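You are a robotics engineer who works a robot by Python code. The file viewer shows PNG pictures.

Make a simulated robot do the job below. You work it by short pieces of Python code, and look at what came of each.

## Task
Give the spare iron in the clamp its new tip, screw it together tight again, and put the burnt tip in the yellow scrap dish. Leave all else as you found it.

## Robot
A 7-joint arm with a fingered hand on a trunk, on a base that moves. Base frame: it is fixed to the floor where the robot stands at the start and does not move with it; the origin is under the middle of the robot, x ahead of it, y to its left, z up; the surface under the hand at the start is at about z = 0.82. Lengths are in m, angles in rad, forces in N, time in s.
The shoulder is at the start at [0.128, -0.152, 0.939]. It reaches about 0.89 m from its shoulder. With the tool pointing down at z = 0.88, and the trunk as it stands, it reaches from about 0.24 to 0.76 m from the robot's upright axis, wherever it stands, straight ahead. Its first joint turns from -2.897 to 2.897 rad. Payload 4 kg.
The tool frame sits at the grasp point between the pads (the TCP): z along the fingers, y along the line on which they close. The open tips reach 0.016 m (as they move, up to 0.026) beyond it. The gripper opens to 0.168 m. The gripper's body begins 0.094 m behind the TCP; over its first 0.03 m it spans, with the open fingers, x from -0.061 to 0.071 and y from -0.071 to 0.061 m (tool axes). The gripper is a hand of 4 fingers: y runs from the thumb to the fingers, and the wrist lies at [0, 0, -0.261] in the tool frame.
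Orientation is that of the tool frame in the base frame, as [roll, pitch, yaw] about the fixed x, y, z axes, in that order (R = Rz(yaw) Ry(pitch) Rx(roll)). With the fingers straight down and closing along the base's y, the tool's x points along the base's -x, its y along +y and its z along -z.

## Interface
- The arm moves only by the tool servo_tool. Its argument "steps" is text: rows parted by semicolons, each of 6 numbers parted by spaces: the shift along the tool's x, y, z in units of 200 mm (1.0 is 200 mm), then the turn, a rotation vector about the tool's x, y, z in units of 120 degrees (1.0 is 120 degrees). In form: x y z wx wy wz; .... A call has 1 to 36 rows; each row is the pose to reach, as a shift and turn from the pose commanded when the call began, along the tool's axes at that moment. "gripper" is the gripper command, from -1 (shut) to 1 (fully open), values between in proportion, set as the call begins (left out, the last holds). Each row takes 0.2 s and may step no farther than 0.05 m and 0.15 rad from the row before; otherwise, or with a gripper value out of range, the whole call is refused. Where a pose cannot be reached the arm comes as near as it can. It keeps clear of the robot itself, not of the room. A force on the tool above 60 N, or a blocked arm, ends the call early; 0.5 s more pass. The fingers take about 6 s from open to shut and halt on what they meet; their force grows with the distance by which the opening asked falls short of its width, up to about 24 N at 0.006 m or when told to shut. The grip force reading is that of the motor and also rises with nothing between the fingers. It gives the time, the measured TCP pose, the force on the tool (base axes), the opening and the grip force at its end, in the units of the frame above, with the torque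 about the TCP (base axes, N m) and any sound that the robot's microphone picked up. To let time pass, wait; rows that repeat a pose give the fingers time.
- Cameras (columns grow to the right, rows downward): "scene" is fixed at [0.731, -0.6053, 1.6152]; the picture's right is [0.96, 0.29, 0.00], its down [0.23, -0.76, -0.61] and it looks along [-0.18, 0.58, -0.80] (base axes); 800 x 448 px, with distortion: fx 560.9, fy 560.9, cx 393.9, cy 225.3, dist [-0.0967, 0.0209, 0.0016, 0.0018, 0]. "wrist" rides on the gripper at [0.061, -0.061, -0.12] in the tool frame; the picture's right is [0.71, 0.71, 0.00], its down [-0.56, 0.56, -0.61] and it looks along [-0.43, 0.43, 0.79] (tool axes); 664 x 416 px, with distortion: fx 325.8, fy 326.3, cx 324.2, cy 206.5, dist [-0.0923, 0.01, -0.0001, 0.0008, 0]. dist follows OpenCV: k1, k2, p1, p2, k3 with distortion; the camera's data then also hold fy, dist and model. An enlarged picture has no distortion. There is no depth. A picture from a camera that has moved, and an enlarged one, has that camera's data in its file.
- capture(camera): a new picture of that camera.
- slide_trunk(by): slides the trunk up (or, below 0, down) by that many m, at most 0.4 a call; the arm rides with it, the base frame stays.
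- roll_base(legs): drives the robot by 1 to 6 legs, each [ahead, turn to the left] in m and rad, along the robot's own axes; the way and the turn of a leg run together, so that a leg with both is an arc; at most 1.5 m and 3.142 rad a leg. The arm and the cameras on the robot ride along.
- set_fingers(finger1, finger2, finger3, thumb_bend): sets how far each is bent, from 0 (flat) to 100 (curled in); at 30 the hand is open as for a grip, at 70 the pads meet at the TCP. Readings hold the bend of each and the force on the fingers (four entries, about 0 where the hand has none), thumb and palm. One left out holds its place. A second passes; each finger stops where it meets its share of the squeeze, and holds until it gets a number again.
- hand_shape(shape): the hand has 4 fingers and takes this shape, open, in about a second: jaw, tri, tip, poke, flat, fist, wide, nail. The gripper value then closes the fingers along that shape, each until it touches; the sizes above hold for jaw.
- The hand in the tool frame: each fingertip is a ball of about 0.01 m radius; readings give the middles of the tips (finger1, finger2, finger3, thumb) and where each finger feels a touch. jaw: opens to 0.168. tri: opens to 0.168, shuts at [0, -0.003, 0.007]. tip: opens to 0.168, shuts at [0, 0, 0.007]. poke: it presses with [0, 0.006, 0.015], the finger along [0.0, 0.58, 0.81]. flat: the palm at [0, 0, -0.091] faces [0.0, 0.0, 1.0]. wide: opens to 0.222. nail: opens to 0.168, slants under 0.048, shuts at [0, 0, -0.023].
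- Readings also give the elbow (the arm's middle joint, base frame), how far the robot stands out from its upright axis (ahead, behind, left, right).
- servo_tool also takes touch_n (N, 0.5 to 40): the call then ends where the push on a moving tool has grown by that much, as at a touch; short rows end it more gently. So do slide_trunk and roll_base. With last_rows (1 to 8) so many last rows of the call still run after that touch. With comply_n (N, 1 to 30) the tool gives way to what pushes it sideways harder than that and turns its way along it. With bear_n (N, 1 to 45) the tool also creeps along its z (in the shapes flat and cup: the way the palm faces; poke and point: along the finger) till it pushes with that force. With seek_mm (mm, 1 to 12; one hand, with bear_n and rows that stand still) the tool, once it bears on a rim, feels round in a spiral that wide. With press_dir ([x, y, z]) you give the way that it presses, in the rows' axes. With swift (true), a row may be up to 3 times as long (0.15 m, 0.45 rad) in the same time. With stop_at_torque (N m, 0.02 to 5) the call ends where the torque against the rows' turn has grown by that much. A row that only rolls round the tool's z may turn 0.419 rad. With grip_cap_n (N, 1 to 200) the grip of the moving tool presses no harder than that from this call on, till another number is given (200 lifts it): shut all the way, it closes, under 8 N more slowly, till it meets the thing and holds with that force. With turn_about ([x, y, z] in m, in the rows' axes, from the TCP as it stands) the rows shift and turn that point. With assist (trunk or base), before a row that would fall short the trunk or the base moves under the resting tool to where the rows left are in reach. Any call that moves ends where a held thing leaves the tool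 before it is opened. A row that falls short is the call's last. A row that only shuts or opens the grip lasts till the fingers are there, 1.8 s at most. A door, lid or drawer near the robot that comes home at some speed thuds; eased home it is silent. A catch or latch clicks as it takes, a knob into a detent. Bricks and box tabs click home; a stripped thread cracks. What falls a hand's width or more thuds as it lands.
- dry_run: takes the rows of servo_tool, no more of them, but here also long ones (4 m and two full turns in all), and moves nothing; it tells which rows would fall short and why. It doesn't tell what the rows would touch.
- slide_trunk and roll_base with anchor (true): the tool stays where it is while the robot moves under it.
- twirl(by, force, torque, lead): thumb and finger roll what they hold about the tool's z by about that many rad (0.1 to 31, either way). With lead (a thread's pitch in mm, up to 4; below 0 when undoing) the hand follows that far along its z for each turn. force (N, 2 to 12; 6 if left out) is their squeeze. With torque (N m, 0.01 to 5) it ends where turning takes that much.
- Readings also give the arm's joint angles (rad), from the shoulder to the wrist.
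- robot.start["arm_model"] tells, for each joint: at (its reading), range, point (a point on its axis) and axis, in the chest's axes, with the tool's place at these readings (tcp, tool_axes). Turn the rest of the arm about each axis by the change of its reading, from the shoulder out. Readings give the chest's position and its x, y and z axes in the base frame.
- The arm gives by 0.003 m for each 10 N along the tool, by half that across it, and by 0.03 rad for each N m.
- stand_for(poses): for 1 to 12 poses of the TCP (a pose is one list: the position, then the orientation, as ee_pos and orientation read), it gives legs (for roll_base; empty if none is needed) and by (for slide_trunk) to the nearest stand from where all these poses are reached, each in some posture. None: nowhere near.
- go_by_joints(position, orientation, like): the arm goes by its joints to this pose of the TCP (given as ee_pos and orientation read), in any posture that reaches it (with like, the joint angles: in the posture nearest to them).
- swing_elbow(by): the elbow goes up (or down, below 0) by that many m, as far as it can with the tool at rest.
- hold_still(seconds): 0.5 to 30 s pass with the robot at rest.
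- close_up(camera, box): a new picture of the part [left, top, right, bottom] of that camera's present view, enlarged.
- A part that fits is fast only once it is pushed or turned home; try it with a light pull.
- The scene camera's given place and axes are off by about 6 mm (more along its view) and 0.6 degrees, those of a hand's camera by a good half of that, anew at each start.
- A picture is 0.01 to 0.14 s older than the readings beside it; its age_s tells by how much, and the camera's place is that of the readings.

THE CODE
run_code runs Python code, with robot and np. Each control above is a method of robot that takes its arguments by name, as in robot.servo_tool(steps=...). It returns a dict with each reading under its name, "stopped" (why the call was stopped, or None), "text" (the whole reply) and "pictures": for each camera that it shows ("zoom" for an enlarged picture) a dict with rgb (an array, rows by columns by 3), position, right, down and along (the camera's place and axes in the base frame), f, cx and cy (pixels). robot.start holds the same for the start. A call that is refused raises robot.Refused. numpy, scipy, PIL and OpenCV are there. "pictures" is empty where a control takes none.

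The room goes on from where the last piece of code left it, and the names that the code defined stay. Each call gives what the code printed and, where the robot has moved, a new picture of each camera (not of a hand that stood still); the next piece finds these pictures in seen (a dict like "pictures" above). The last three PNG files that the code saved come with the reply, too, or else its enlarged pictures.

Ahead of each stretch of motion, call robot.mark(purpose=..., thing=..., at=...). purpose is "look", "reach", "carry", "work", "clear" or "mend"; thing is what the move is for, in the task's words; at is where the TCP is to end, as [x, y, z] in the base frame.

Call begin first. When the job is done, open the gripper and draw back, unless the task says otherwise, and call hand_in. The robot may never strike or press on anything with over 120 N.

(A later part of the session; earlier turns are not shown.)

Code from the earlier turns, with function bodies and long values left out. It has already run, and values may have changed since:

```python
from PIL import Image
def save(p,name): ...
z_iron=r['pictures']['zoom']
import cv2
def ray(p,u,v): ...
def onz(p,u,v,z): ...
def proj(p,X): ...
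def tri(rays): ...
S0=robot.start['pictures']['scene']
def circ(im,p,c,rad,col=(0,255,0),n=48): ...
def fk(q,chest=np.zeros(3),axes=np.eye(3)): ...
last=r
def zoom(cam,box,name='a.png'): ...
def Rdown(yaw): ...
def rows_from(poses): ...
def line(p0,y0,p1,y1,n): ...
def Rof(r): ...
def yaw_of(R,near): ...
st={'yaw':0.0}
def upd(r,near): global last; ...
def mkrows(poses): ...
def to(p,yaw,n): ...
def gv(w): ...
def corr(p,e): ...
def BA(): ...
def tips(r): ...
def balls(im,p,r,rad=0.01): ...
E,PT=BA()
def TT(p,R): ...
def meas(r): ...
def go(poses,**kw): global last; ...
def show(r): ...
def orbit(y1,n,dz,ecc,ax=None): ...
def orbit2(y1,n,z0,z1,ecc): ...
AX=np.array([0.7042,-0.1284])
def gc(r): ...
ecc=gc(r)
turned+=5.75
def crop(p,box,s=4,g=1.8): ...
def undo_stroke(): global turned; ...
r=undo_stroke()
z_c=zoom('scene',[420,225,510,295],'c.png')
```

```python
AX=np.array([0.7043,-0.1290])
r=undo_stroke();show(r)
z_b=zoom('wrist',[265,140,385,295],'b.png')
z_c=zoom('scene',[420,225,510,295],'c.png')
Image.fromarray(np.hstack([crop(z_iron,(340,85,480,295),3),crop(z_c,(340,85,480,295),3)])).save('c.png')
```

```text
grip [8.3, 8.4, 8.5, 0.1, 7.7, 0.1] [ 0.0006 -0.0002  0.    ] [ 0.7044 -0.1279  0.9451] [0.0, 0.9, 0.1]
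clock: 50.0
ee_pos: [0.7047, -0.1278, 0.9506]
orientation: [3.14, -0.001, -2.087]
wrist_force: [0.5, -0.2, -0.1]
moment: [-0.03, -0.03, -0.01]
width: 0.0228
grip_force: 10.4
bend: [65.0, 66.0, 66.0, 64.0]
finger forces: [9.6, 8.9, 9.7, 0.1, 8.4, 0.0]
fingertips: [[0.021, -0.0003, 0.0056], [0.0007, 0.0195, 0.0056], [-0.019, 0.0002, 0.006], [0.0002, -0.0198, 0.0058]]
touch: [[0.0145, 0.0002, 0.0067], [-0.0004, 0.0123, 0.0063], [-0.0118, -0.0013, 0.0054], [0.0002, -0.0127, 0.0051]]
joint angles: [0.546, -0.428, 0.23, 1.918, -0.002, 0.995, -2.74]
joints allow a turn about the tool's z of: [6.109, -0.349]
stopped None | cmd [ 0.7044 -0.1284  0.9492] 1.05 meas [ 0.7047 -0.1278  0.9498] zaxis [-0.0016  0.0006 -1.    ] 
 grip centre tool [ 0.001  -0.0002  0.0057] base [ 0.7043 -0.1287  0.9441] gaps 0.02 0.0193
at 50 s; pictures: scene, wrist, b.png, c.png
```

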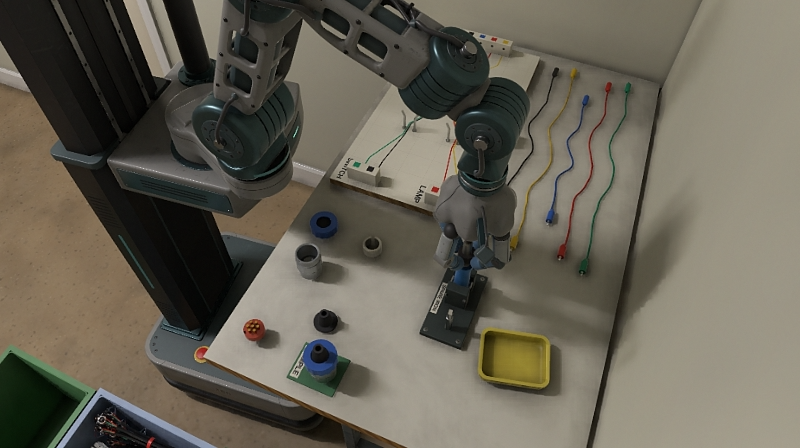

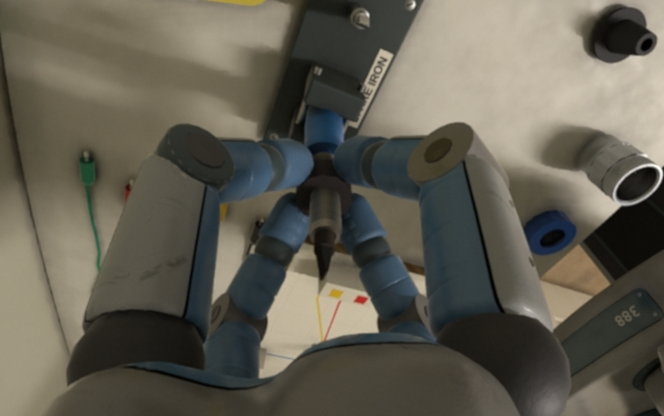

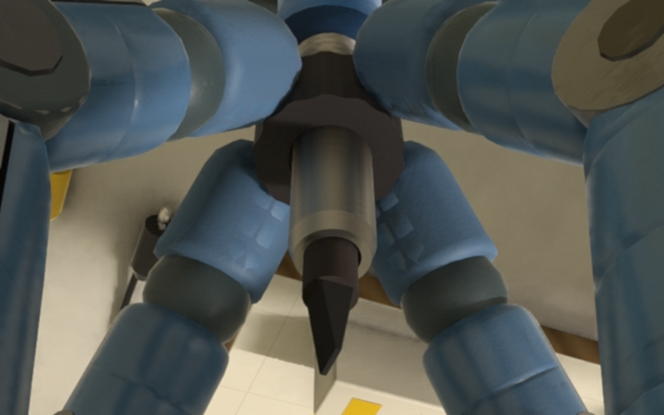

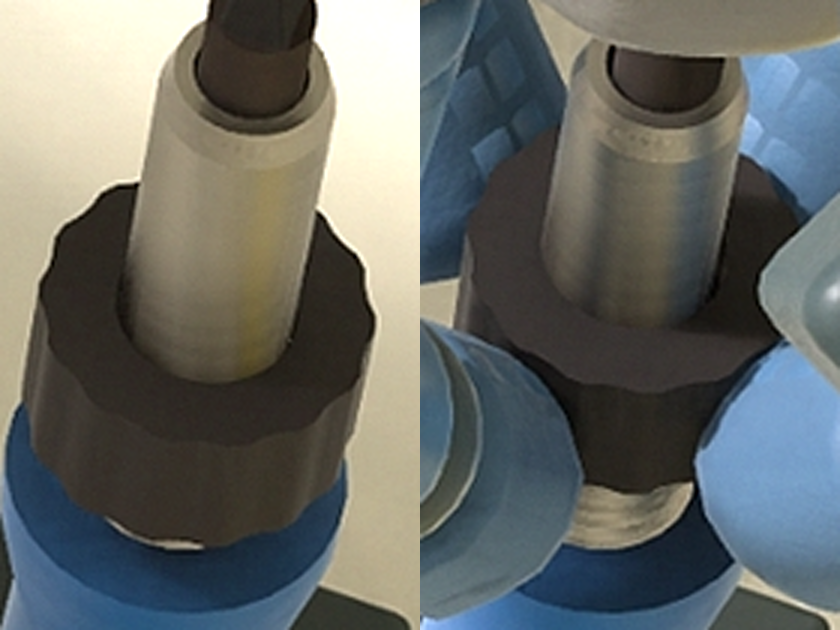

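```python
r_nutfree=last;cmd_nutfree=dict(st)
NUT=np.array([0.585,-0.15])
robot.mark(purpose='carry',thing='nut of the spare iron',at=[*NUT,0.837])
r=go(to([st['p'][0],st['p'][1],1.018],st['yaw'],12),touch_n=8)
show(r)
z_b=zoom('wrist',[265,70,385,225],'b.png')
z_c=zoom('scene',[420,205,510,295],'c.png')
```

```text
clock: 53.3
ee_pos: [0.7041, -0.1289, 1.0191]
orientation: [3.141, 0.0, -2.093]
wrist_force: [-0.4, 1.1, 0.0]
moment: [0.0, -0.01, -0.01]
width: 0.0223
grip_force: 10.3
bend: [65.0, 66.0, 66.0, 64.0]
finger forces: [9.6, 9.6, 9.1, 0.0, 8.4, 0.1]
fingertips: [[0.021, -0.0003, 0.0056], [0.0007, 0.0195, 0.0056], [-0.0179, -0.0002, 0.0062], [0.0002, -0.0196, 0.0059]]
touch: [[0.0142, 0.0008, 0.0058], [0.001, 0.0126, 0.0063], [-0.012, -0.0012, 0.0058], [-0.0013, -0.0128, 0.0057]]
joint angles: [0.536, -0.41, 0.141, 1.778, -0.005, 1.223, -2.742]
joints allow a turn about the tool's z of: [6.109, -0.349]
stopped None | cmd [ 0.7044 -0.1284  1.018 ] 1.05 meas [ 0.7046 -0.1288  1.0189] zaxis [-0.0003  0.001  -1.    ] 
 grip centre tool [ 0.0016 -0.      0.0058] base [ 0.7038 -0.1301  1.0131] gaps 0.0189 0.0191
at 53 s; pictures: scene, wrist, b.png, c.png
```

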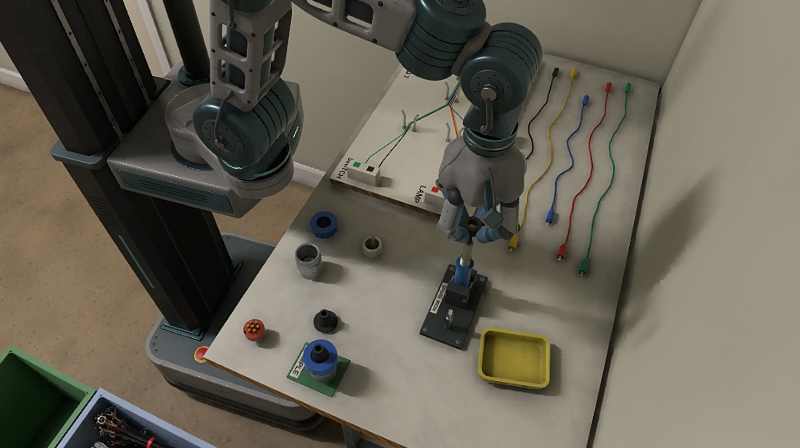

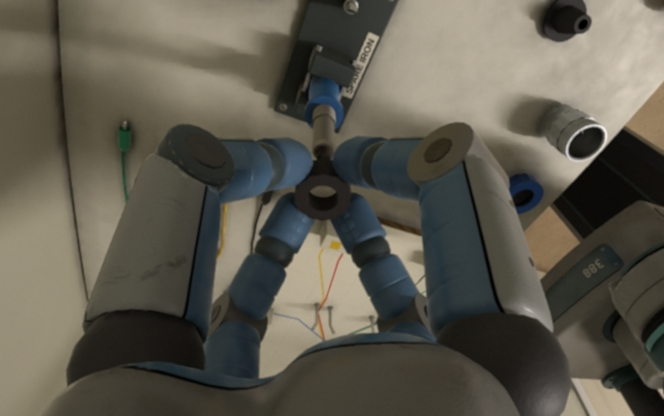

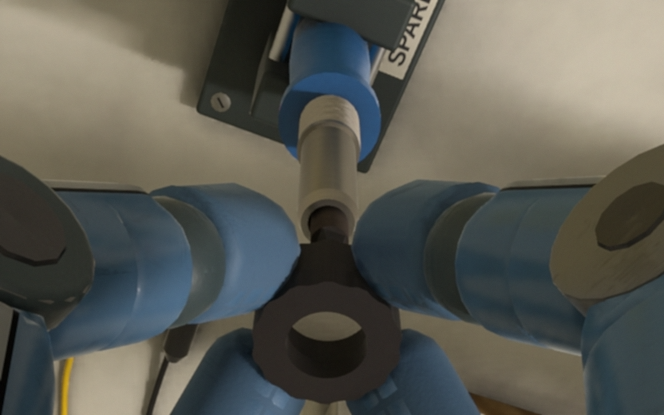

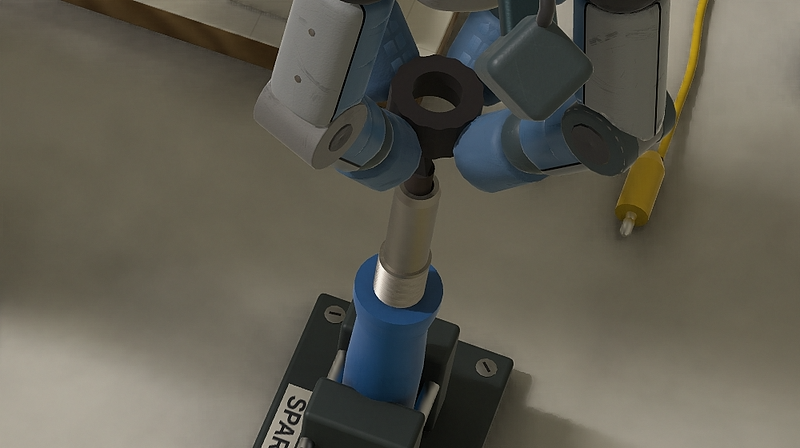

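```python
z_nutoff_w=z_b;z_nutoff_s=z_c;r_nutoff=last
from scipy.interpolate import PchipInterpolator
def path(wps,yaw1,n=None,step=0.03):
    W=np.array([st['p']]+[np.array(w,float) for w in wps])
    s=np.r_[0,np.cumsum(np.linalg.norm(np.diff(W,axis=0),axis=1))]
    f=PchipInterpolator(s,W)
    if n is None: n=int(max(np.ceil(s[-1]*1.3/step),np.ceil(abs(yaw1-st['yaw'])/0.14),3))
    u=np.arange(1,n+1)/n;e=0.5*u+0.5*(3*u**2-2*u**3)
    return [(f(s[-1]*a),st['yaw']+(yaw1-st['yaw'])*b) for a,b in zip(e,u)]
Sc=corr(S0,E['s'])
print('white ring',onz(Sc,372,246,0.83),'boot',onz(Sc,326,322,0.825),'shell',onz(Sc,309,270,0.825),'sample',onz(Sc,320,368,0.825))
r=go(path([[0.66,-0.136,1.022],[0.61,-0.146,1.005],[*NUT,0.94],[*NUT,0.848]],0.0))
print(r['stopped'],r['ee_pos'],r['wrist_force'])
r=go(to([*NUT,0.830],0.0,9),touch_n=2.0)
show(r)
z_b=zoom('wrist',[265,120,385,250],'b.png')
```

```text
white ring [ 0.5385 -0.0789  0.83  ] boot [ 0.5136 -0.2378  0.825 ] shell [ 0.4508 -0.1544  0.825 ] sample [ 0.5327 -0.3133  0.825 ]
None [0.5847, -0.1505, 0.8479] [-0.2, -0.9, 0.5]
clock: 58.1
ee_pos: [0.5833, -0.1501, 0.837]
orientation: [3.139, -0.002, -3.137]
wrist_force: [-1.1, 0.5, 0.7]
moment: [0.0, -0.04, 0.02]
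width: 0.0221
grip_force: 10.3
bend: [65.0, 66.0, 66.0, 64.0]
finger forces: [9.8, 10.2, 9.3, 0.1, 9.1, 0.0]
fingertips: [[0.0208, 0.0004, 0.0059], [0.0007, 0.0195, 0.0056], [-0.0191, 0.0004, 0.0064], [0.0002, -0.0196, 0.0059]]
touch: [[0.0139, 0.0009, 0.0057], [0.0006, 0.0121, 0.0061], [-0.0117, -0.0003, 0.0065], [-0.0015, -0.0127, 0.0057]]
joint angles: [0.529, -0.25, 0.182, 2.51, -0.002, 0.452, -1.852]
joints allow a turn about the tool's z of: [5.236, -1.396]
stopped in row 7: the force on the tool changed by as much as was asked; the commanded pose now lies on the row's line, as far along as the tool got
stopped stopped in row 7: the force on the tool changed by as much as was asked; the commanded pose now lies on the row's line, as far along as the tool got | cmd [ 0.5839 -0.1497  0.8371] 0.004 meas [ 0.5839 -0.1497  0.8371] zaxis [-0.0019  0.0025 -1.    ] 
 grip centre tool [ 0.0009 -0.      0.0059] base [ 0.583  -0.1497  0.8311] gaps 0.0199 0.0191
at 58 s; pictures: scene, wrist, b.png
```

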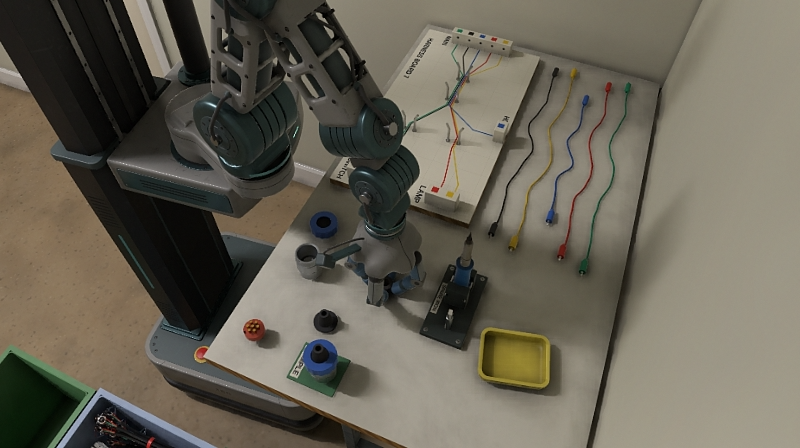

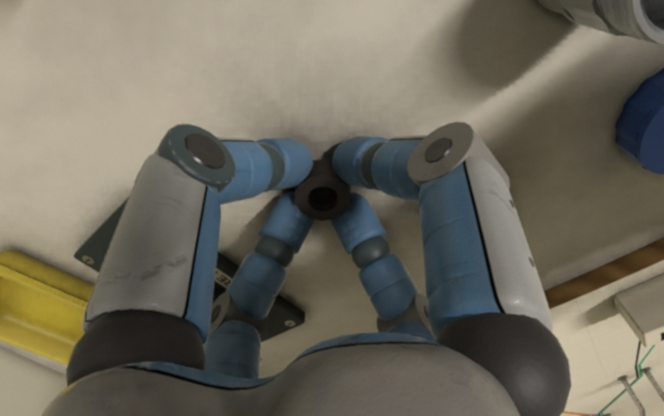

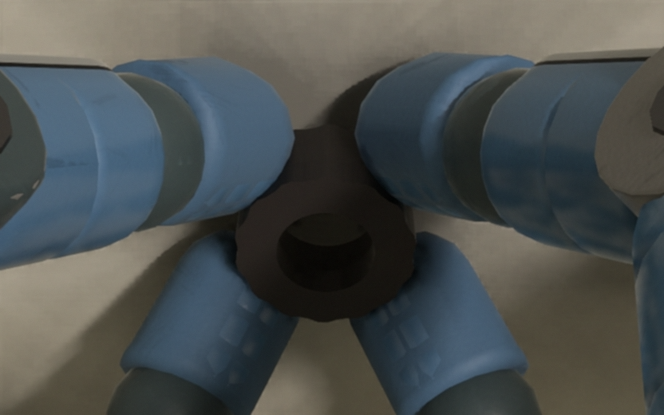

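```python
def fix_cmd(xy,yaw,z=None):
    st['p']=np.array([xy[0],xy[1],meas(last)[0][2] if z is None else z]);st['yaw']=yaw;st['R']=Rdown(yaw)
fix_cmd(NUT,0.0)
r=go(to([*NUT,0.832],0.0,6),touch_n=3.0)
show(r)
if r['stopped']: fix_cmd(NUT,0.0)
```

```text
clock: 59.2
ee_pos: [0.5834, -0.1501, 0.8369]
orientation: [3.139, -0.002, -3.137]
wrist_force: [0.4, -0.4, 1.3]
moment: [0.01, 0.0, 0.01]
width: 0.0227
grip_force: 9.9
bend: [65.0, 66.0, 66.0, 64.0]
finger forces: [8.9, 10.0, 8.3, 0.0, 9.0, 0.1]
fingertips: [[0.0208, 0.0004, 0.0059], [0.0007, 0.0195, 0.0056], [-0.0191, 0.0004, 0.0064], [0.0002, -0.0196, 0.0059]]
touch: [[0.0138, 0.0012, 0.0064], [0.0015, 0.0121, 0.0067], [-0.012, -0.0019, 0.0063], [-0.0013, -0.0132, 0.0055]]
joint angles: [0.529, -0.25, 0.183, 2.51, -0.002, 0.452, -1.852]
joints allow a turn about the tool's z of: [5.236, -1.396]
stopped in row 3: the force on the tool changed by as much as was asked; the commanded pose now lies on the row's line, as far along as the tool got
stopped stopped in row 3: the force on the tool changed by as much as was asked; the commanded pose now lies on the row's line, as far along as the tool got | cmd [ 0.5838 -0.1496  0.8369] 0.004 meas [ 0.5838 -0.1496  0.8369] zaxis [-0.0024  0.0026 -1.    ] 
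 grip centre tool [ 0.0009 -0.      0.0059] base [ 0.5829 -0.1497  0.8309] gaps 0.0199 0.0191
at 59 s; pictures: scene, wrist
```

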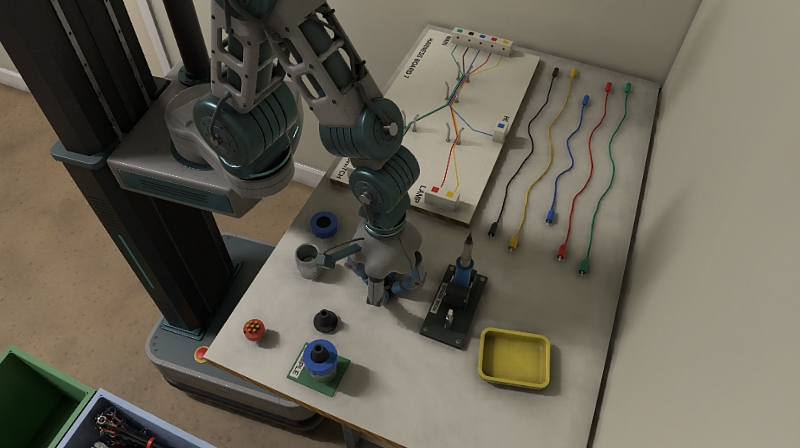

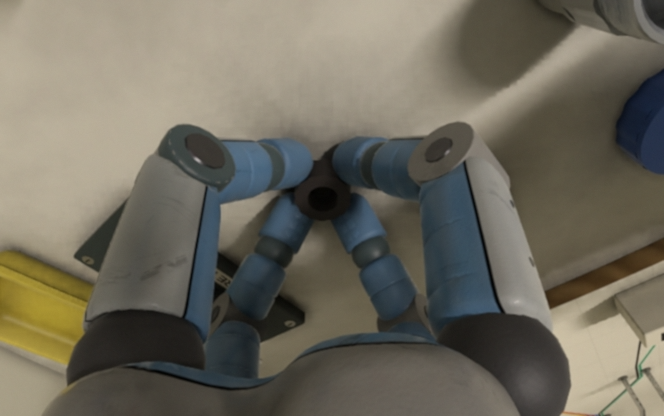

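```python
z_sl=zoom('scene',[430,225,500,295],'a.png')
robot.mark(purpose='clear',thing='nut of the spare iron',at=[*NUT,0.86])
r=go([([*NUT,0.8375],0.0)]*3+line([*NUT,0.8375],0,[*NUT,0.86],0,2),gripper=gv(0.036))
show(r);r_nutdown=r
z_nutdown=zoom('wrist',[265,100,385,230],'b.png')
robot.mark(purpose='reach',thing='sleeve of the spare iron',at=[*AX,0.968])
r=go(path([[*NUT,0.95],[0.61,-0.146,1.01],[0.66,-0.136,1.028],[*AX,1.022]],0.0))
show(r)
z_c=zoom('scene',[345,265,415,335],'c.png');z_nut_s=z_c
```

```text
clock: 61.3
ee_pos: [0.5852, -0.1487, 0.8594]
orientation: [3.139, -0.002, -3.137]
wrist_force: [-0.9, 0.6, 0.0]
moment: [-0.02, 0.03, -0.02]
width: 0.0369
grip_force: 0.0
bend: [61.0, 61.0, 61.0, 61.0]
finger forces: [0.0, 0.0, 0.0, 0.0, 0.0, 0.1]
fingertips: [[0.0283, -0.0007, 0.0061], [-0.0006, 0.0273, 0.0074], [-0.0283, -0.0003, 0.0064], [0.0003, -0.0284, 0.0054]]
joint angles: [0.529, -0.253, 0.091, 2.506, -0.002, 0.546, -1.85]
joints allow a turn about the tool's z of: [5.236, -1.396]
stopped None | cmd [ 0.585 -0.15   0.86 ] 0.0 meas [ 0.5847 -0.1486  0.8595] zaxis [-0.0014  0.0023 -1.    ] 
 grip centre tool [ 0.     -0.0006  0.0063] base [ 0.5847 -0.1491  0.8532] gaps 0.0366 0.0357
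clock: 64.2
ee_pos: [0.7054, -0.1282, 1.0226]
orientation: [3.139, -0.003, -3.137]
wrist_force: [0.7, 0.1, -0.8]
moment: [0.02, -0.03, 0.01]
width: 0.0373
grip_force: 0.0
bend: [61.0, 61.0, 61.0, 61.0]
finger forces: [0.0, 0.1, 0.0, 0.0, 0.0, 0.0]
fingertips: [[0.0283, -0.0007, 0.0061], [-0.0006, 0.0273, 0.0074], [-0.0283, -0.0003, 0.0064], [0.0003, -0.0284, 0.0054]]
joint angles: [0.412, -0.23, 0.117, 1.792, -0.003, 1.234, -1.752]
joints allow a turn about the tool's z of: [5.061, -1.396]
stopped None | cmd [ 0.7043 -0.129   1.022 ] 0.0 meas [ 0.7055 -0.1287  1.0229] zaxis [-0.0021  0.0019 -1.    ] 
 grip centre tool [ 0.     -0.0006  0.0063] base [ 0.7055 -0.1292  1.0166] gaps 0.0366 0.0357
at 64 s; pictures: scene, wrist, a.png, b.png, c.png
```

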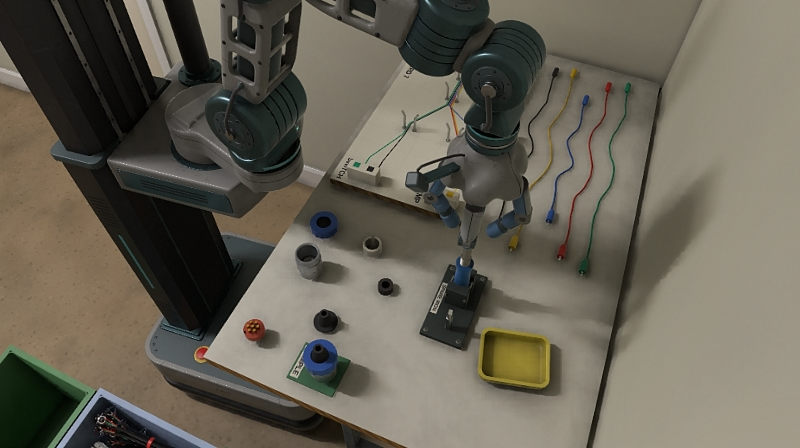

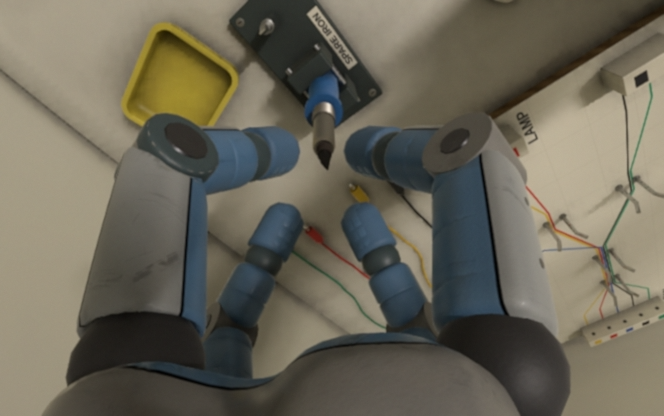

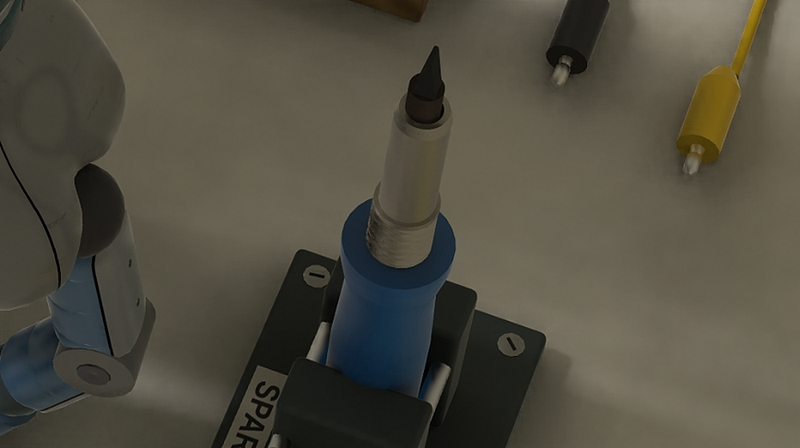

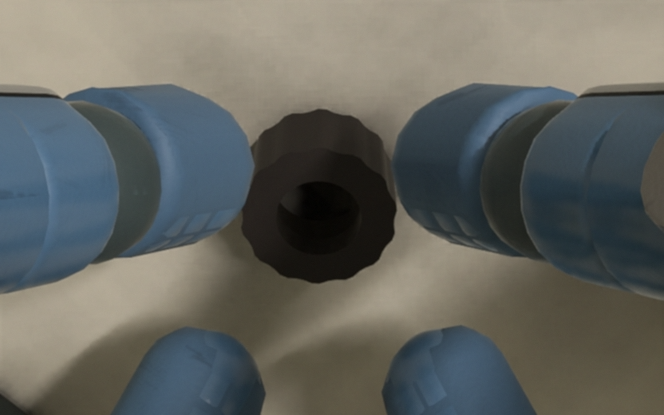

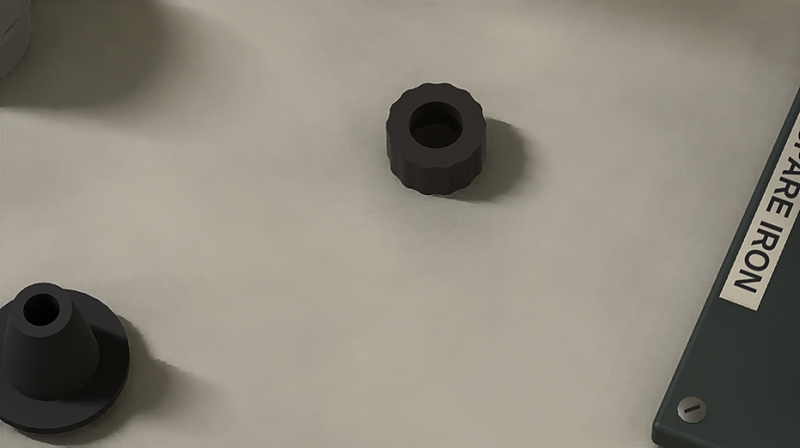

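```python
r5=last
z_w5=zoom('wrist',[220,0,400,175],'a.png')
z_w5b=zoom('wrist',[285,85,365,175],'b.png')
z_w5c=zoom('wrist',[215,0,325,68],'c.png')
def height_on_axis(p,u,v,ax,rad=0):
    o,d=ray(p,u,v);h=d[:2]/np.linalg.norm(d[:2])
    t=((np.array(ax)-o[:2])@h-rad)/np.linalg.norm(d[:2]);X=o+d*t
    return round(X[2],4),round(float(h[0]*(X[1]-ax[1])-h[1]*(X[0]-ax[0])),4)
pc=corr(z_sl,E['s']);a=PT['nuttop'][:2]
for nm,u,v,rad in (('top',436,46,0),('sleeve top front',422,128,0.0053),('flange top front',404,224,0.0078),('flange bottom front',403,229,0.0078),('thread base front',397,268,0.008),('handle front',394,289,0.0137)):
    print(nm,height_on_axis(pc,u,v,a,rad))
pc=corr(z_nut_s,E['s']);print(onz(pc,436,124.5,0.833),onz(pc,435,153,0.82),onz(corr(z_nutdown,E['w']),319,216,0.833))
print(tri([ray(pc,436,124.5),ray(corr(z_nutdown,E['w']),319,217)]))
```

```text
top (np.float64(0.9973), -0.0)
sleeve top front (np.float64(0.9737), -0.0004)
flange top front (np.float64(0.939), -0.0005)
flange bottom front (np.float64(0.937), -0.0004)
thread base front (np.float64(0.921), -0.0008)
handle front (np.float64(0.9206), -0.001)
[ 0.5849 -0.1481  0.833 ] [ 0.5848 -0.1489  0.82  ] [ 0.5843 -0.1509  0.833 ]
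(array([ 0.5848, -0.1497,  0.8333]), [0.001182980859100292, 0.0011829808591004131])
at 64 s; pictures: a.png, b.png, c.png
```

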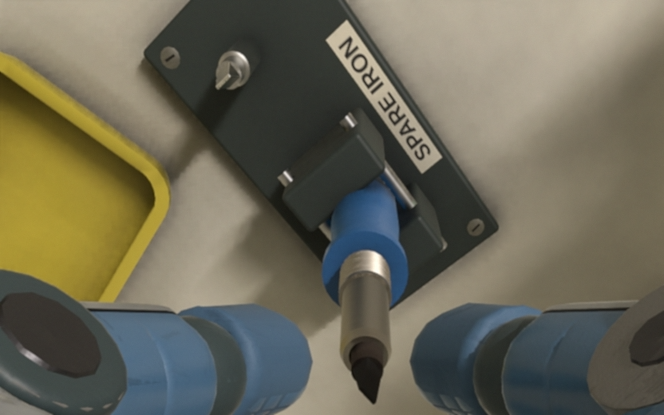

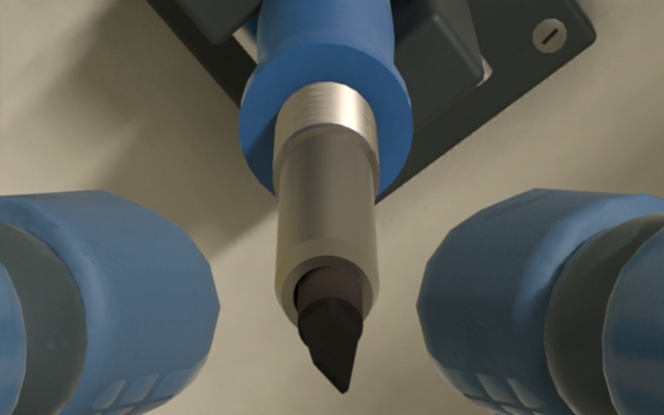

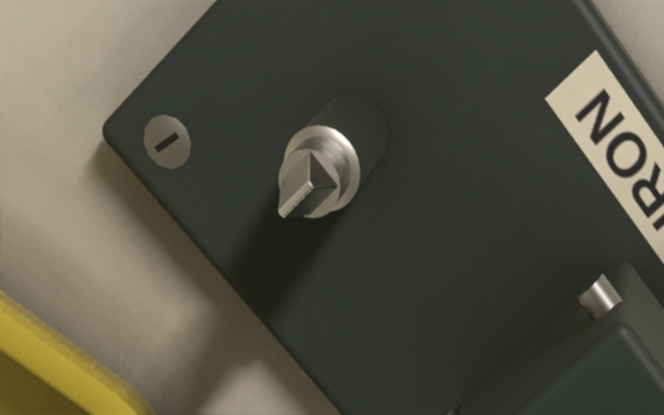

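```python
AX=np.array([0.7042,-0.1288])
r=go(path([[0.7038,-0.1290,0.9645]],0.0,5),gripper=gv(0.024))
show(r)
z_sl_pre=zoom('wrist',[275,125,375,255],'a.png');r_sl_pre=r
r=go([(st['p'],0.0)],gripper=-1,grip_cap_n=8)
show(r);r_slgrip=r
z_sl_grip=zoom('wrist',[275,125,375,255],'b.png')
```

```text
clock: 65.6
ee_pos: [0.7047, -0.1286, 0.9651]
orientation: [3.139, -0.002, -3.137]
wrist_force: [0.2, 0.1, 0.1]
moment: [-0.01, 0.01, -0.02]
width: 0.0231
grip_force: 0.0
bend: [67.0, 68.0, 68.0, 64.0]
finger forces: [0.1, 0.0, 0.0, 0.1, 0.0, 0.0]
fingertips: [[0.0172, -0.0002, 0.0046], [-0.0001, 0.0161, 0.0053], [-0.0159, 0.0006, 0.004], [-0.0001, -0.0192, 0.0045]]
joint angles: [0.419, -0.243, 0.185, 1.922, -0.003, 1.037, -1.749]
joints allow a turn about the tool's z of: [5.061, -1.396]
stopped None | cmd [ 0.7038 -0.129   0.9645] 0.0 meas [ 0.7048 -0.1283  0.9645] zaxis [-0.0021  0.0023 -1.    ] 
 grip centre tool [ 0.0006 -0.0015  0.0046] base [ 0.7042 -0.1298  0.9599] gaps 0.0131 0.0153
clock: 66.8
ee_pos: [0.7045, -0.1287, 0.965]
orientation: [3.139, -0.002, -3.137]
wrist_force: [-0.5, -1.2, -0.1]
mean force: [-0.07, -0.23, 0.23]
moment: [0.02, -0.03, 0.01]
width: 0.0098
grip_force: 7.5
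bend: [68.0, 68.0, 69.0, 68.0]
finger forces: [7.6, 7.7, 7.0, 0.1, 8.1, 0.0]
fingertips: [[0.0141, 0.0, 0.0052], [-0.0003, 0.0146, 0.0052], [-0.013, 0.0007, 0.0065], [-0.0002, -0.014, 0.0055]]
touch: [[0.0074, -0.0006, 0.0057], [-0.0002, 0.0077, 0.0061], [-0.0061, 0.0003, 0.0056], [-0.0002, -0.0068, 0.0056]]
joint angles: [0.419, -0.243, 0.183, 1.922, -0.003, 1.037, -1.749]
joints allow a turn about the tool's z of: [5.061, -1.396]
stopped None | cmd [ 0.7038 -0.129   0.9645] 0.0 meas [ 0.7049 -0.1284  0.9648] zaxis [-0.0011  0.0021 -1.    ] 
 grip centre tool [0.0006 0.0003 0.0056] base [ 0.7044 -0.128   0.9592] gaps 0.0071 0.0086
at 67 s; pictures: scene, wrist, a.png, b.png
```

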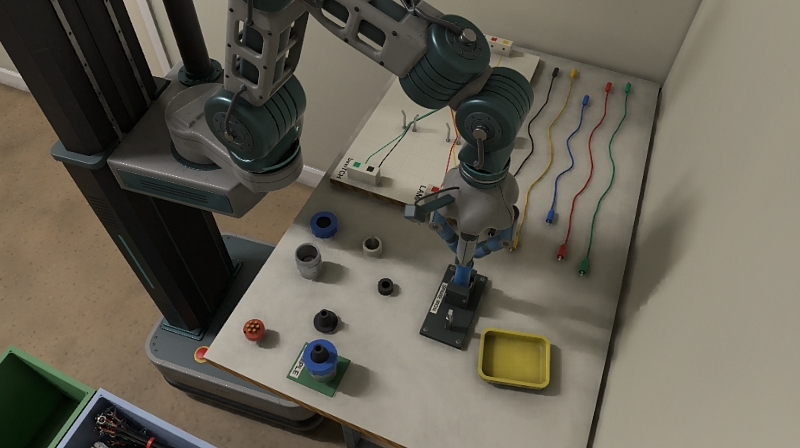

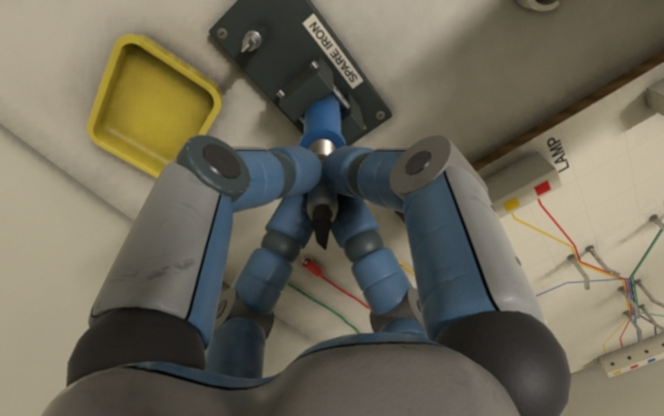

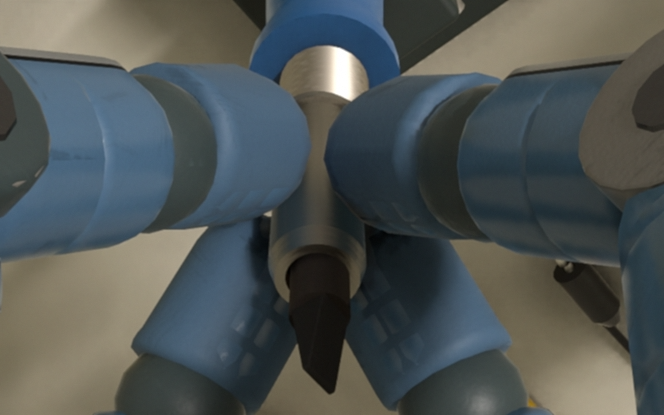

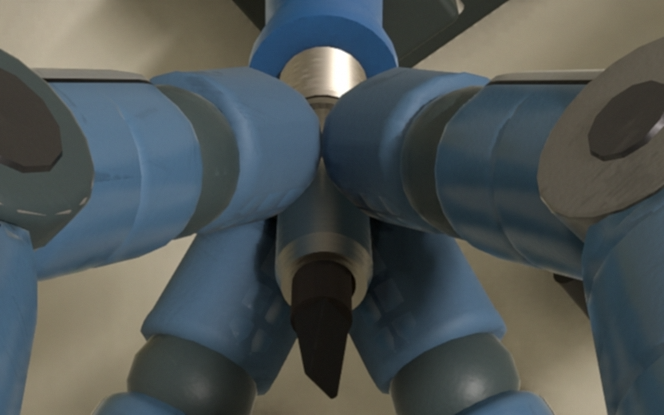

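```python
SLV=np.array([0.592,-0.215])
robot.mark(purpose='carry',thing='sleeve of the spare iron',at=[*SLV,0.848])
r=go(to([0.7038,-0.1290,1.036],0.0,12),touch_n=8)
show(r);r_sloff=r
z_sloff_w=zoom('wrist',[265,70,385,225],'b.png')
z_sloff_s=zoom('scene',[420,205,510,295],'c.png')
```

```text
clock: 70.1
ee_pos: [0.7024, -0.1284, 1.038]
orientation: [3.139, 0.0, -3.137]
wrist_force: [-0.9, -0.5, -0.2]
moment: [0.0, 0.0, -0.03]
width: 0.0099
grip_force: 8.0
bend: [68.0, 68.0, 69.0, 68.0]
finger forces: [7.7, 7.7, 7.2, 0.0, 8.2, 0.0]
fingertips: [[0.0141, 0.0, 0.0052], [-0.0003, 0.0146, 0.0052], [-0.013, 0.0007, 0.0065], [-0.0002, -0.014, 0.0055]]
touch: [[0.0066, -0.0002, 0.0062], [-0.0001, 0.0063, 0.0059], [-0.0064, 0.0003, 0.0057], [0.0001, -0.0071, 0.0067]]
joint angles: [0.414, -0.232, 0.096, 1.768, -0.005, 1.278, -1.751]
joints allow a turn about the tool's z of: [5.061, -1.396]
stopped None | cmd [ 0.7038 -0.129   1.036 ] 0.0 meas [ 0.7026 -0.1286  1.0377] zaxis [-0.0001  0.002  -1.    ] 
 grip centre tool [0.0006 0.0003 0.0056] base [ 0.7021 -0.1283  1.0321] gaps 0.0071 0.0086
at 70 s; pictures: scene, wrist, b.png, c.png
```

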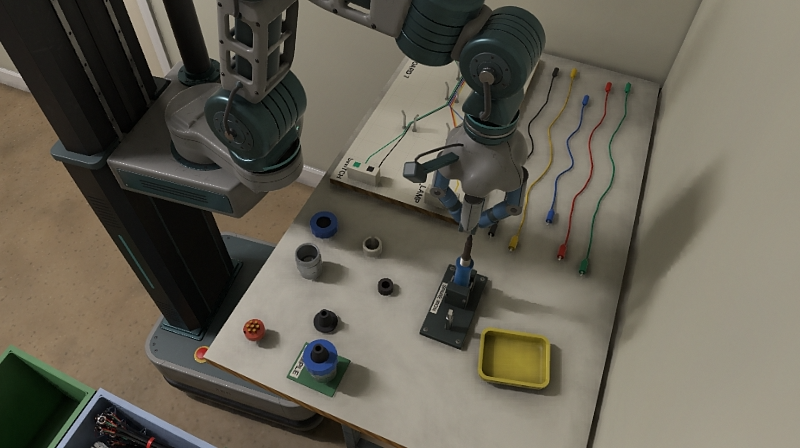

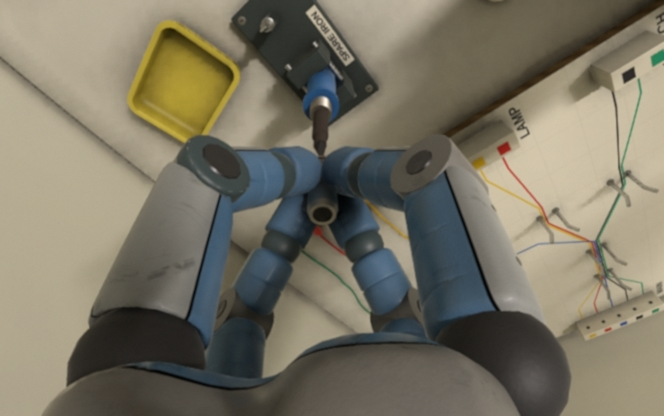

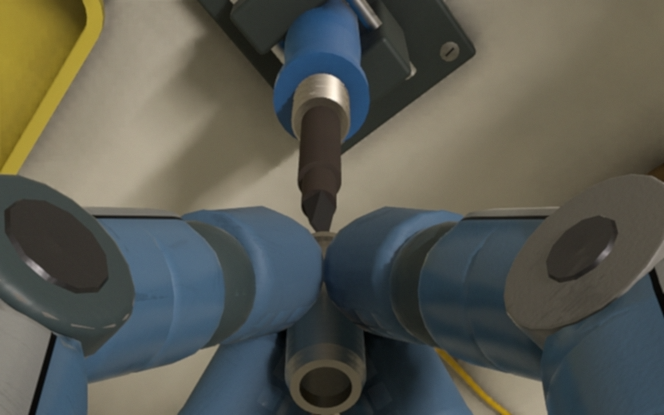

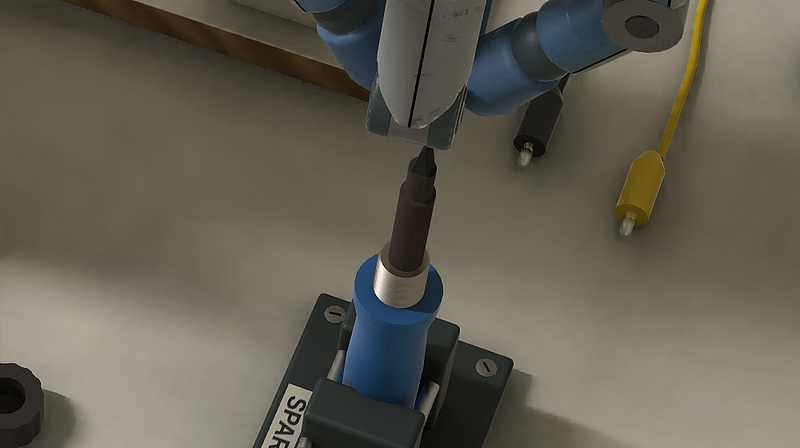

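```python
SLV=np.array([0.60,-0.21])
robot.mark(purpose='carry',thing='sleeve of the spare iron',at=[*SLV,0.848])
r=go(path([[0.665,-0.16,1.036],[0.62,-0.196,1.01],[*SLV,0.945],[*SLV,0.856]],0.0))
print(r['stopped'],r['ee_pos'],r['wrist_force'])
r=go(to([*SLV,0.842],0.0,10),touch_n=2.0)
show(r)
if r['stopped']: fix_cmd(SLV,0.0)
z_b=zoom('wrist',[275,125,375,255],'b.png')
z_old=zoom('scene',[430,225,500,295],'a.png')
```

```text
None [0.5994, -0.2084, 0.8563] [0.5, -0.2, -0.4]
clock: 75.4
ee_pos: [0.5986, -0.2092, 0.8454]
orientation: [3.139, -0.002, -3.137]
wrist_force: [-0.6, -1.1, 0.6]
moment: [0.02, -0.01, 0.02]
width: 0.0102
grip_force: 8.5
bend: [68.0, 68.0, 68.0, 68.0]
finger forces: [7.4, 8.3, 6.7, 0.1, 8.6, 0.0]
fingertips: [[0.0139, 0.0004, 0.0056], [0.0003, 0.0127, 0.006], [-0.013, 0.0007, 0.0065], [-0.0002, -0.014, 0.0055]]
touch: [[0.0062, 0.0, 0.0059], [-0.0002, 0.0066, 0.0062], [-0.0057, -0.0003, 0.0061], [-0.0003, -0.0072, 0.0064]]
joint angles: [0.639, -0.234, 0.258, 2.344, -0.002, 0.541, -1.979]
joints allow a turn about the tool's z of: [5.411, -1.222]
stopped in row 10: the force on the tool changed by as much as was asked; the commanded pose now lies on the row's line, as far along as the tool got
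stopped stopped in row 10: the force on the tool changed by as much as was asked; the commanded pose now lies on the row's line, as far along as the tool got | cmd [ 0.6    -0.209   0.8453] 0.005 meas [ 0.6    -0.209   0.8453] zaxis [-0.0013  0.0023 -1.    ] 
 grip centre tool [ 0.0004 -0.0007  0.0059] base [ 0.5995 -0.2096  0.8394] gaps 0.0069 0.0067
at 75 s; pictures: scene, wrist, b.png, a.png
```

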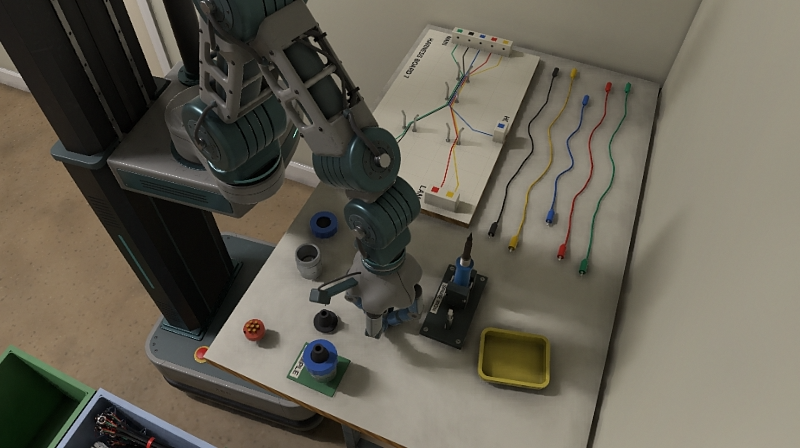

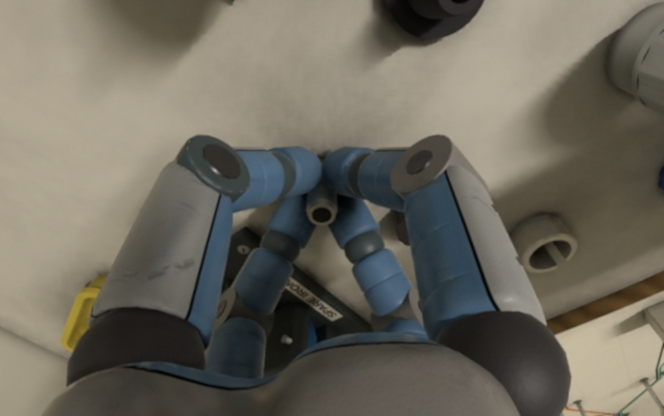

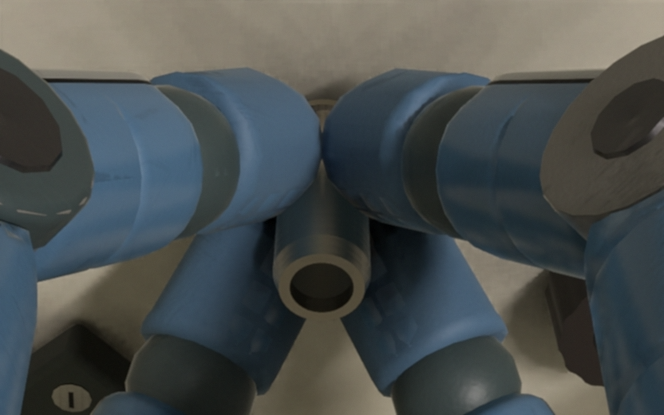

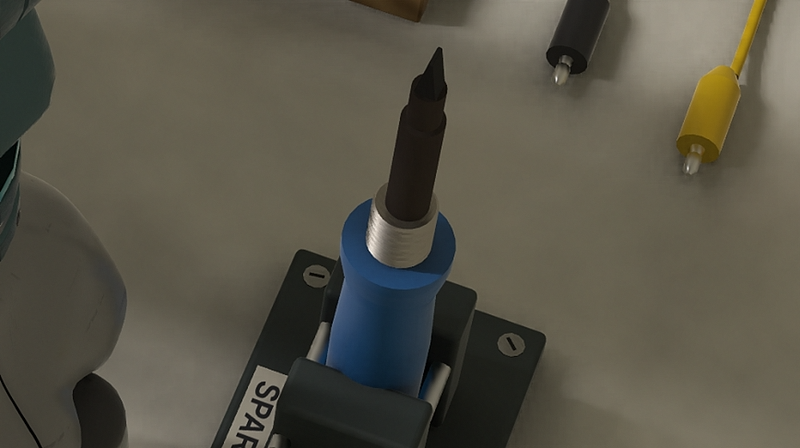

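```python
r_sldown=last
robot.mark(purpose='clear',thing='sleeve of the spare iron',at=[*SLV,0.885])
r=go([(st['p'],0.0)]*2,gripper=gv(0.032))
show(r);r_slrel=r
z_slrel=zoom('wrist',[275,125,375,255],'a.png')
r=go(to([*SLV,0.885],0.0,3))
robot.mark(purpose='reach',thing='burnt tip',at=[*AX,0.968])
r=go(path([[*SLV,0.945],[0.62,-0.196,1.005],[0.665,-0.16,1.028],[0.7038,-0.1290,1.022]],0.0))
show(r)
z_sl_s=zoom('scene',[345,285,415,355],'b.png')
z_c=zoom('wrist',[285,85,365,175],'c.png')
```

```text
clock: 76.7
ee_pos: [0.5986, -0.2091, 0.8451]
orientation: [3.139, -0.002, -3.137]
wrist_force: [-0.2, 0.1, -0.5]
mean force: [-0.01, -0.16, 0.35]
moment: [-0.02, -0.03, -0.02]
width: 0.032
grip_force: 0.0
bend: [63.0, 63.0, 63.0, 62.0]
finger forces: [0.0, 0.1, 0.0, 0.1, 0.0, 0.0]
fingertips: [[0.0258, 0.0001, 0.0067], [0.0004, 0.0251, 0.006], [-0.0252, 0.0, 0.006], [-0.0005, -0.0248, 0.0064]]
joint angles: [0.639, -0.234, 0.258, 2.344, -0.002, 0.539, -1.979]
joints allow a turn about the tool's z of: [5.411, -1.222]
stopped None | cmd [ 0.6    -0.21    0.8453] 0.0 meas [ 0.6002 -0.2091  0.8452] zaxis [-0.0004  0.002  -1.    ] 
 grip centre tool [0.0003 0.0002 0.0063] base [ 0.5999 -0.2089  0.8389] gaps 0.031 0.0299
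clock: 80.5
ee_pos: [0.7048, -0.1287, 1.0231]
orientation: [3.139, -0.003, -3.137]
wrist_force: [-0.2, 0.0, 0.8]
moment: [-0.01, -0.04, 0.03]
width: 0.0321
grip_force: 0.0
bend: [63.0, 63.0, 63.0, 62.0]
finger forces: [0.1, 0.0, 0.0, 0.0, 0.1, 0.1]
fingertips: [[0.0258, 0.0001, 0.0067], [0.0004, 0.0251, 0.006], [-0.0252, 0.0, 0.006], [-0.0005, -0.0248, 0.0064]]
joint angles: [0.421, -0.248, 0.12, 1.794, -0.002, 1.23, -1.747]
joints allow a turn about the tool's z of: [5.061, -1.396]
stopped None | cmd [ 0.7038 -0.129   1.022 ] 0.0 meas [ 0.7053 -0.1282  1.0224] zaxis [-0.0026  0.0018 -1.    ] 
 grip centre tool [0.0003 0.0002 0.0063] base [ 0.705  -0.1281  1.0161] gaps 0.031 0.0299
at 80 s; pictures: scene, wrist, a.png, b.png, c.png
```

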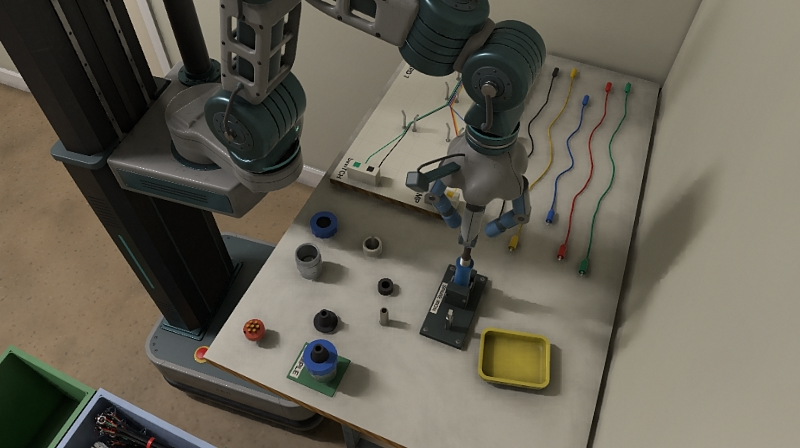

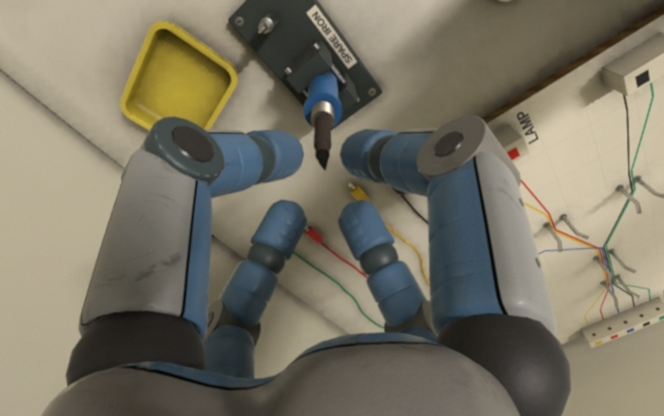

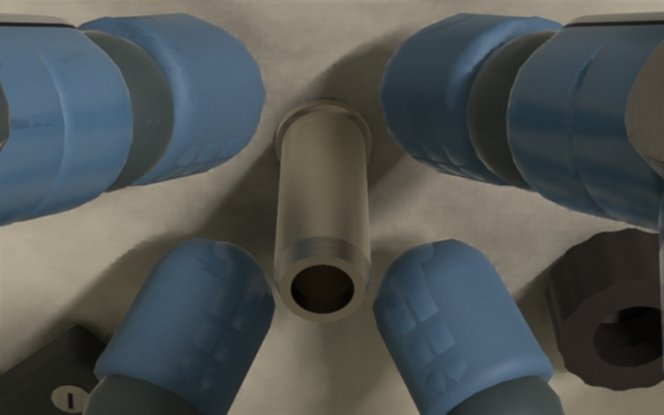

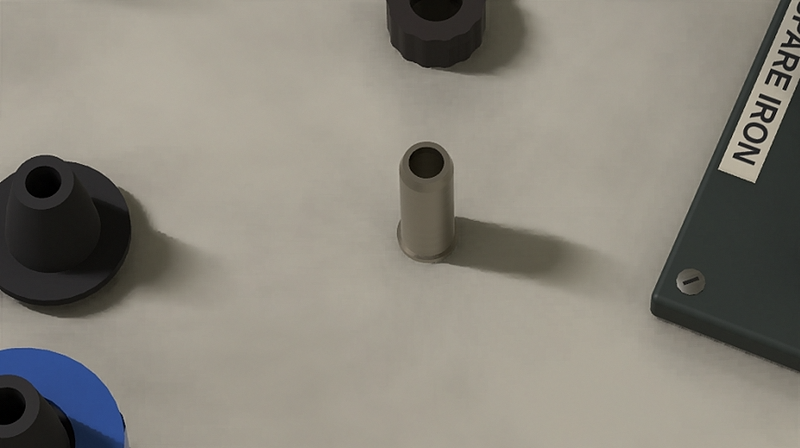

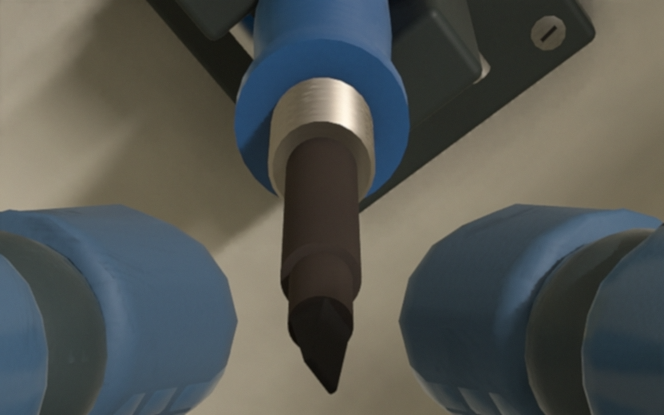

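```python
r6=last
z_w6=zoom('wrist',[110,10,260,140],'a.png')
z_w6b=zoom('wrist',[245,10,365,110],'b.png')
z_s6=zoom('scene',[420,265,500,335],'c.png')
Image.fromarray(crop(z_s6,(200,0,600,448),2,2.0)).save('c.png')
```

```text
at 80 s; pictures: a.png, b.png, c.png
```

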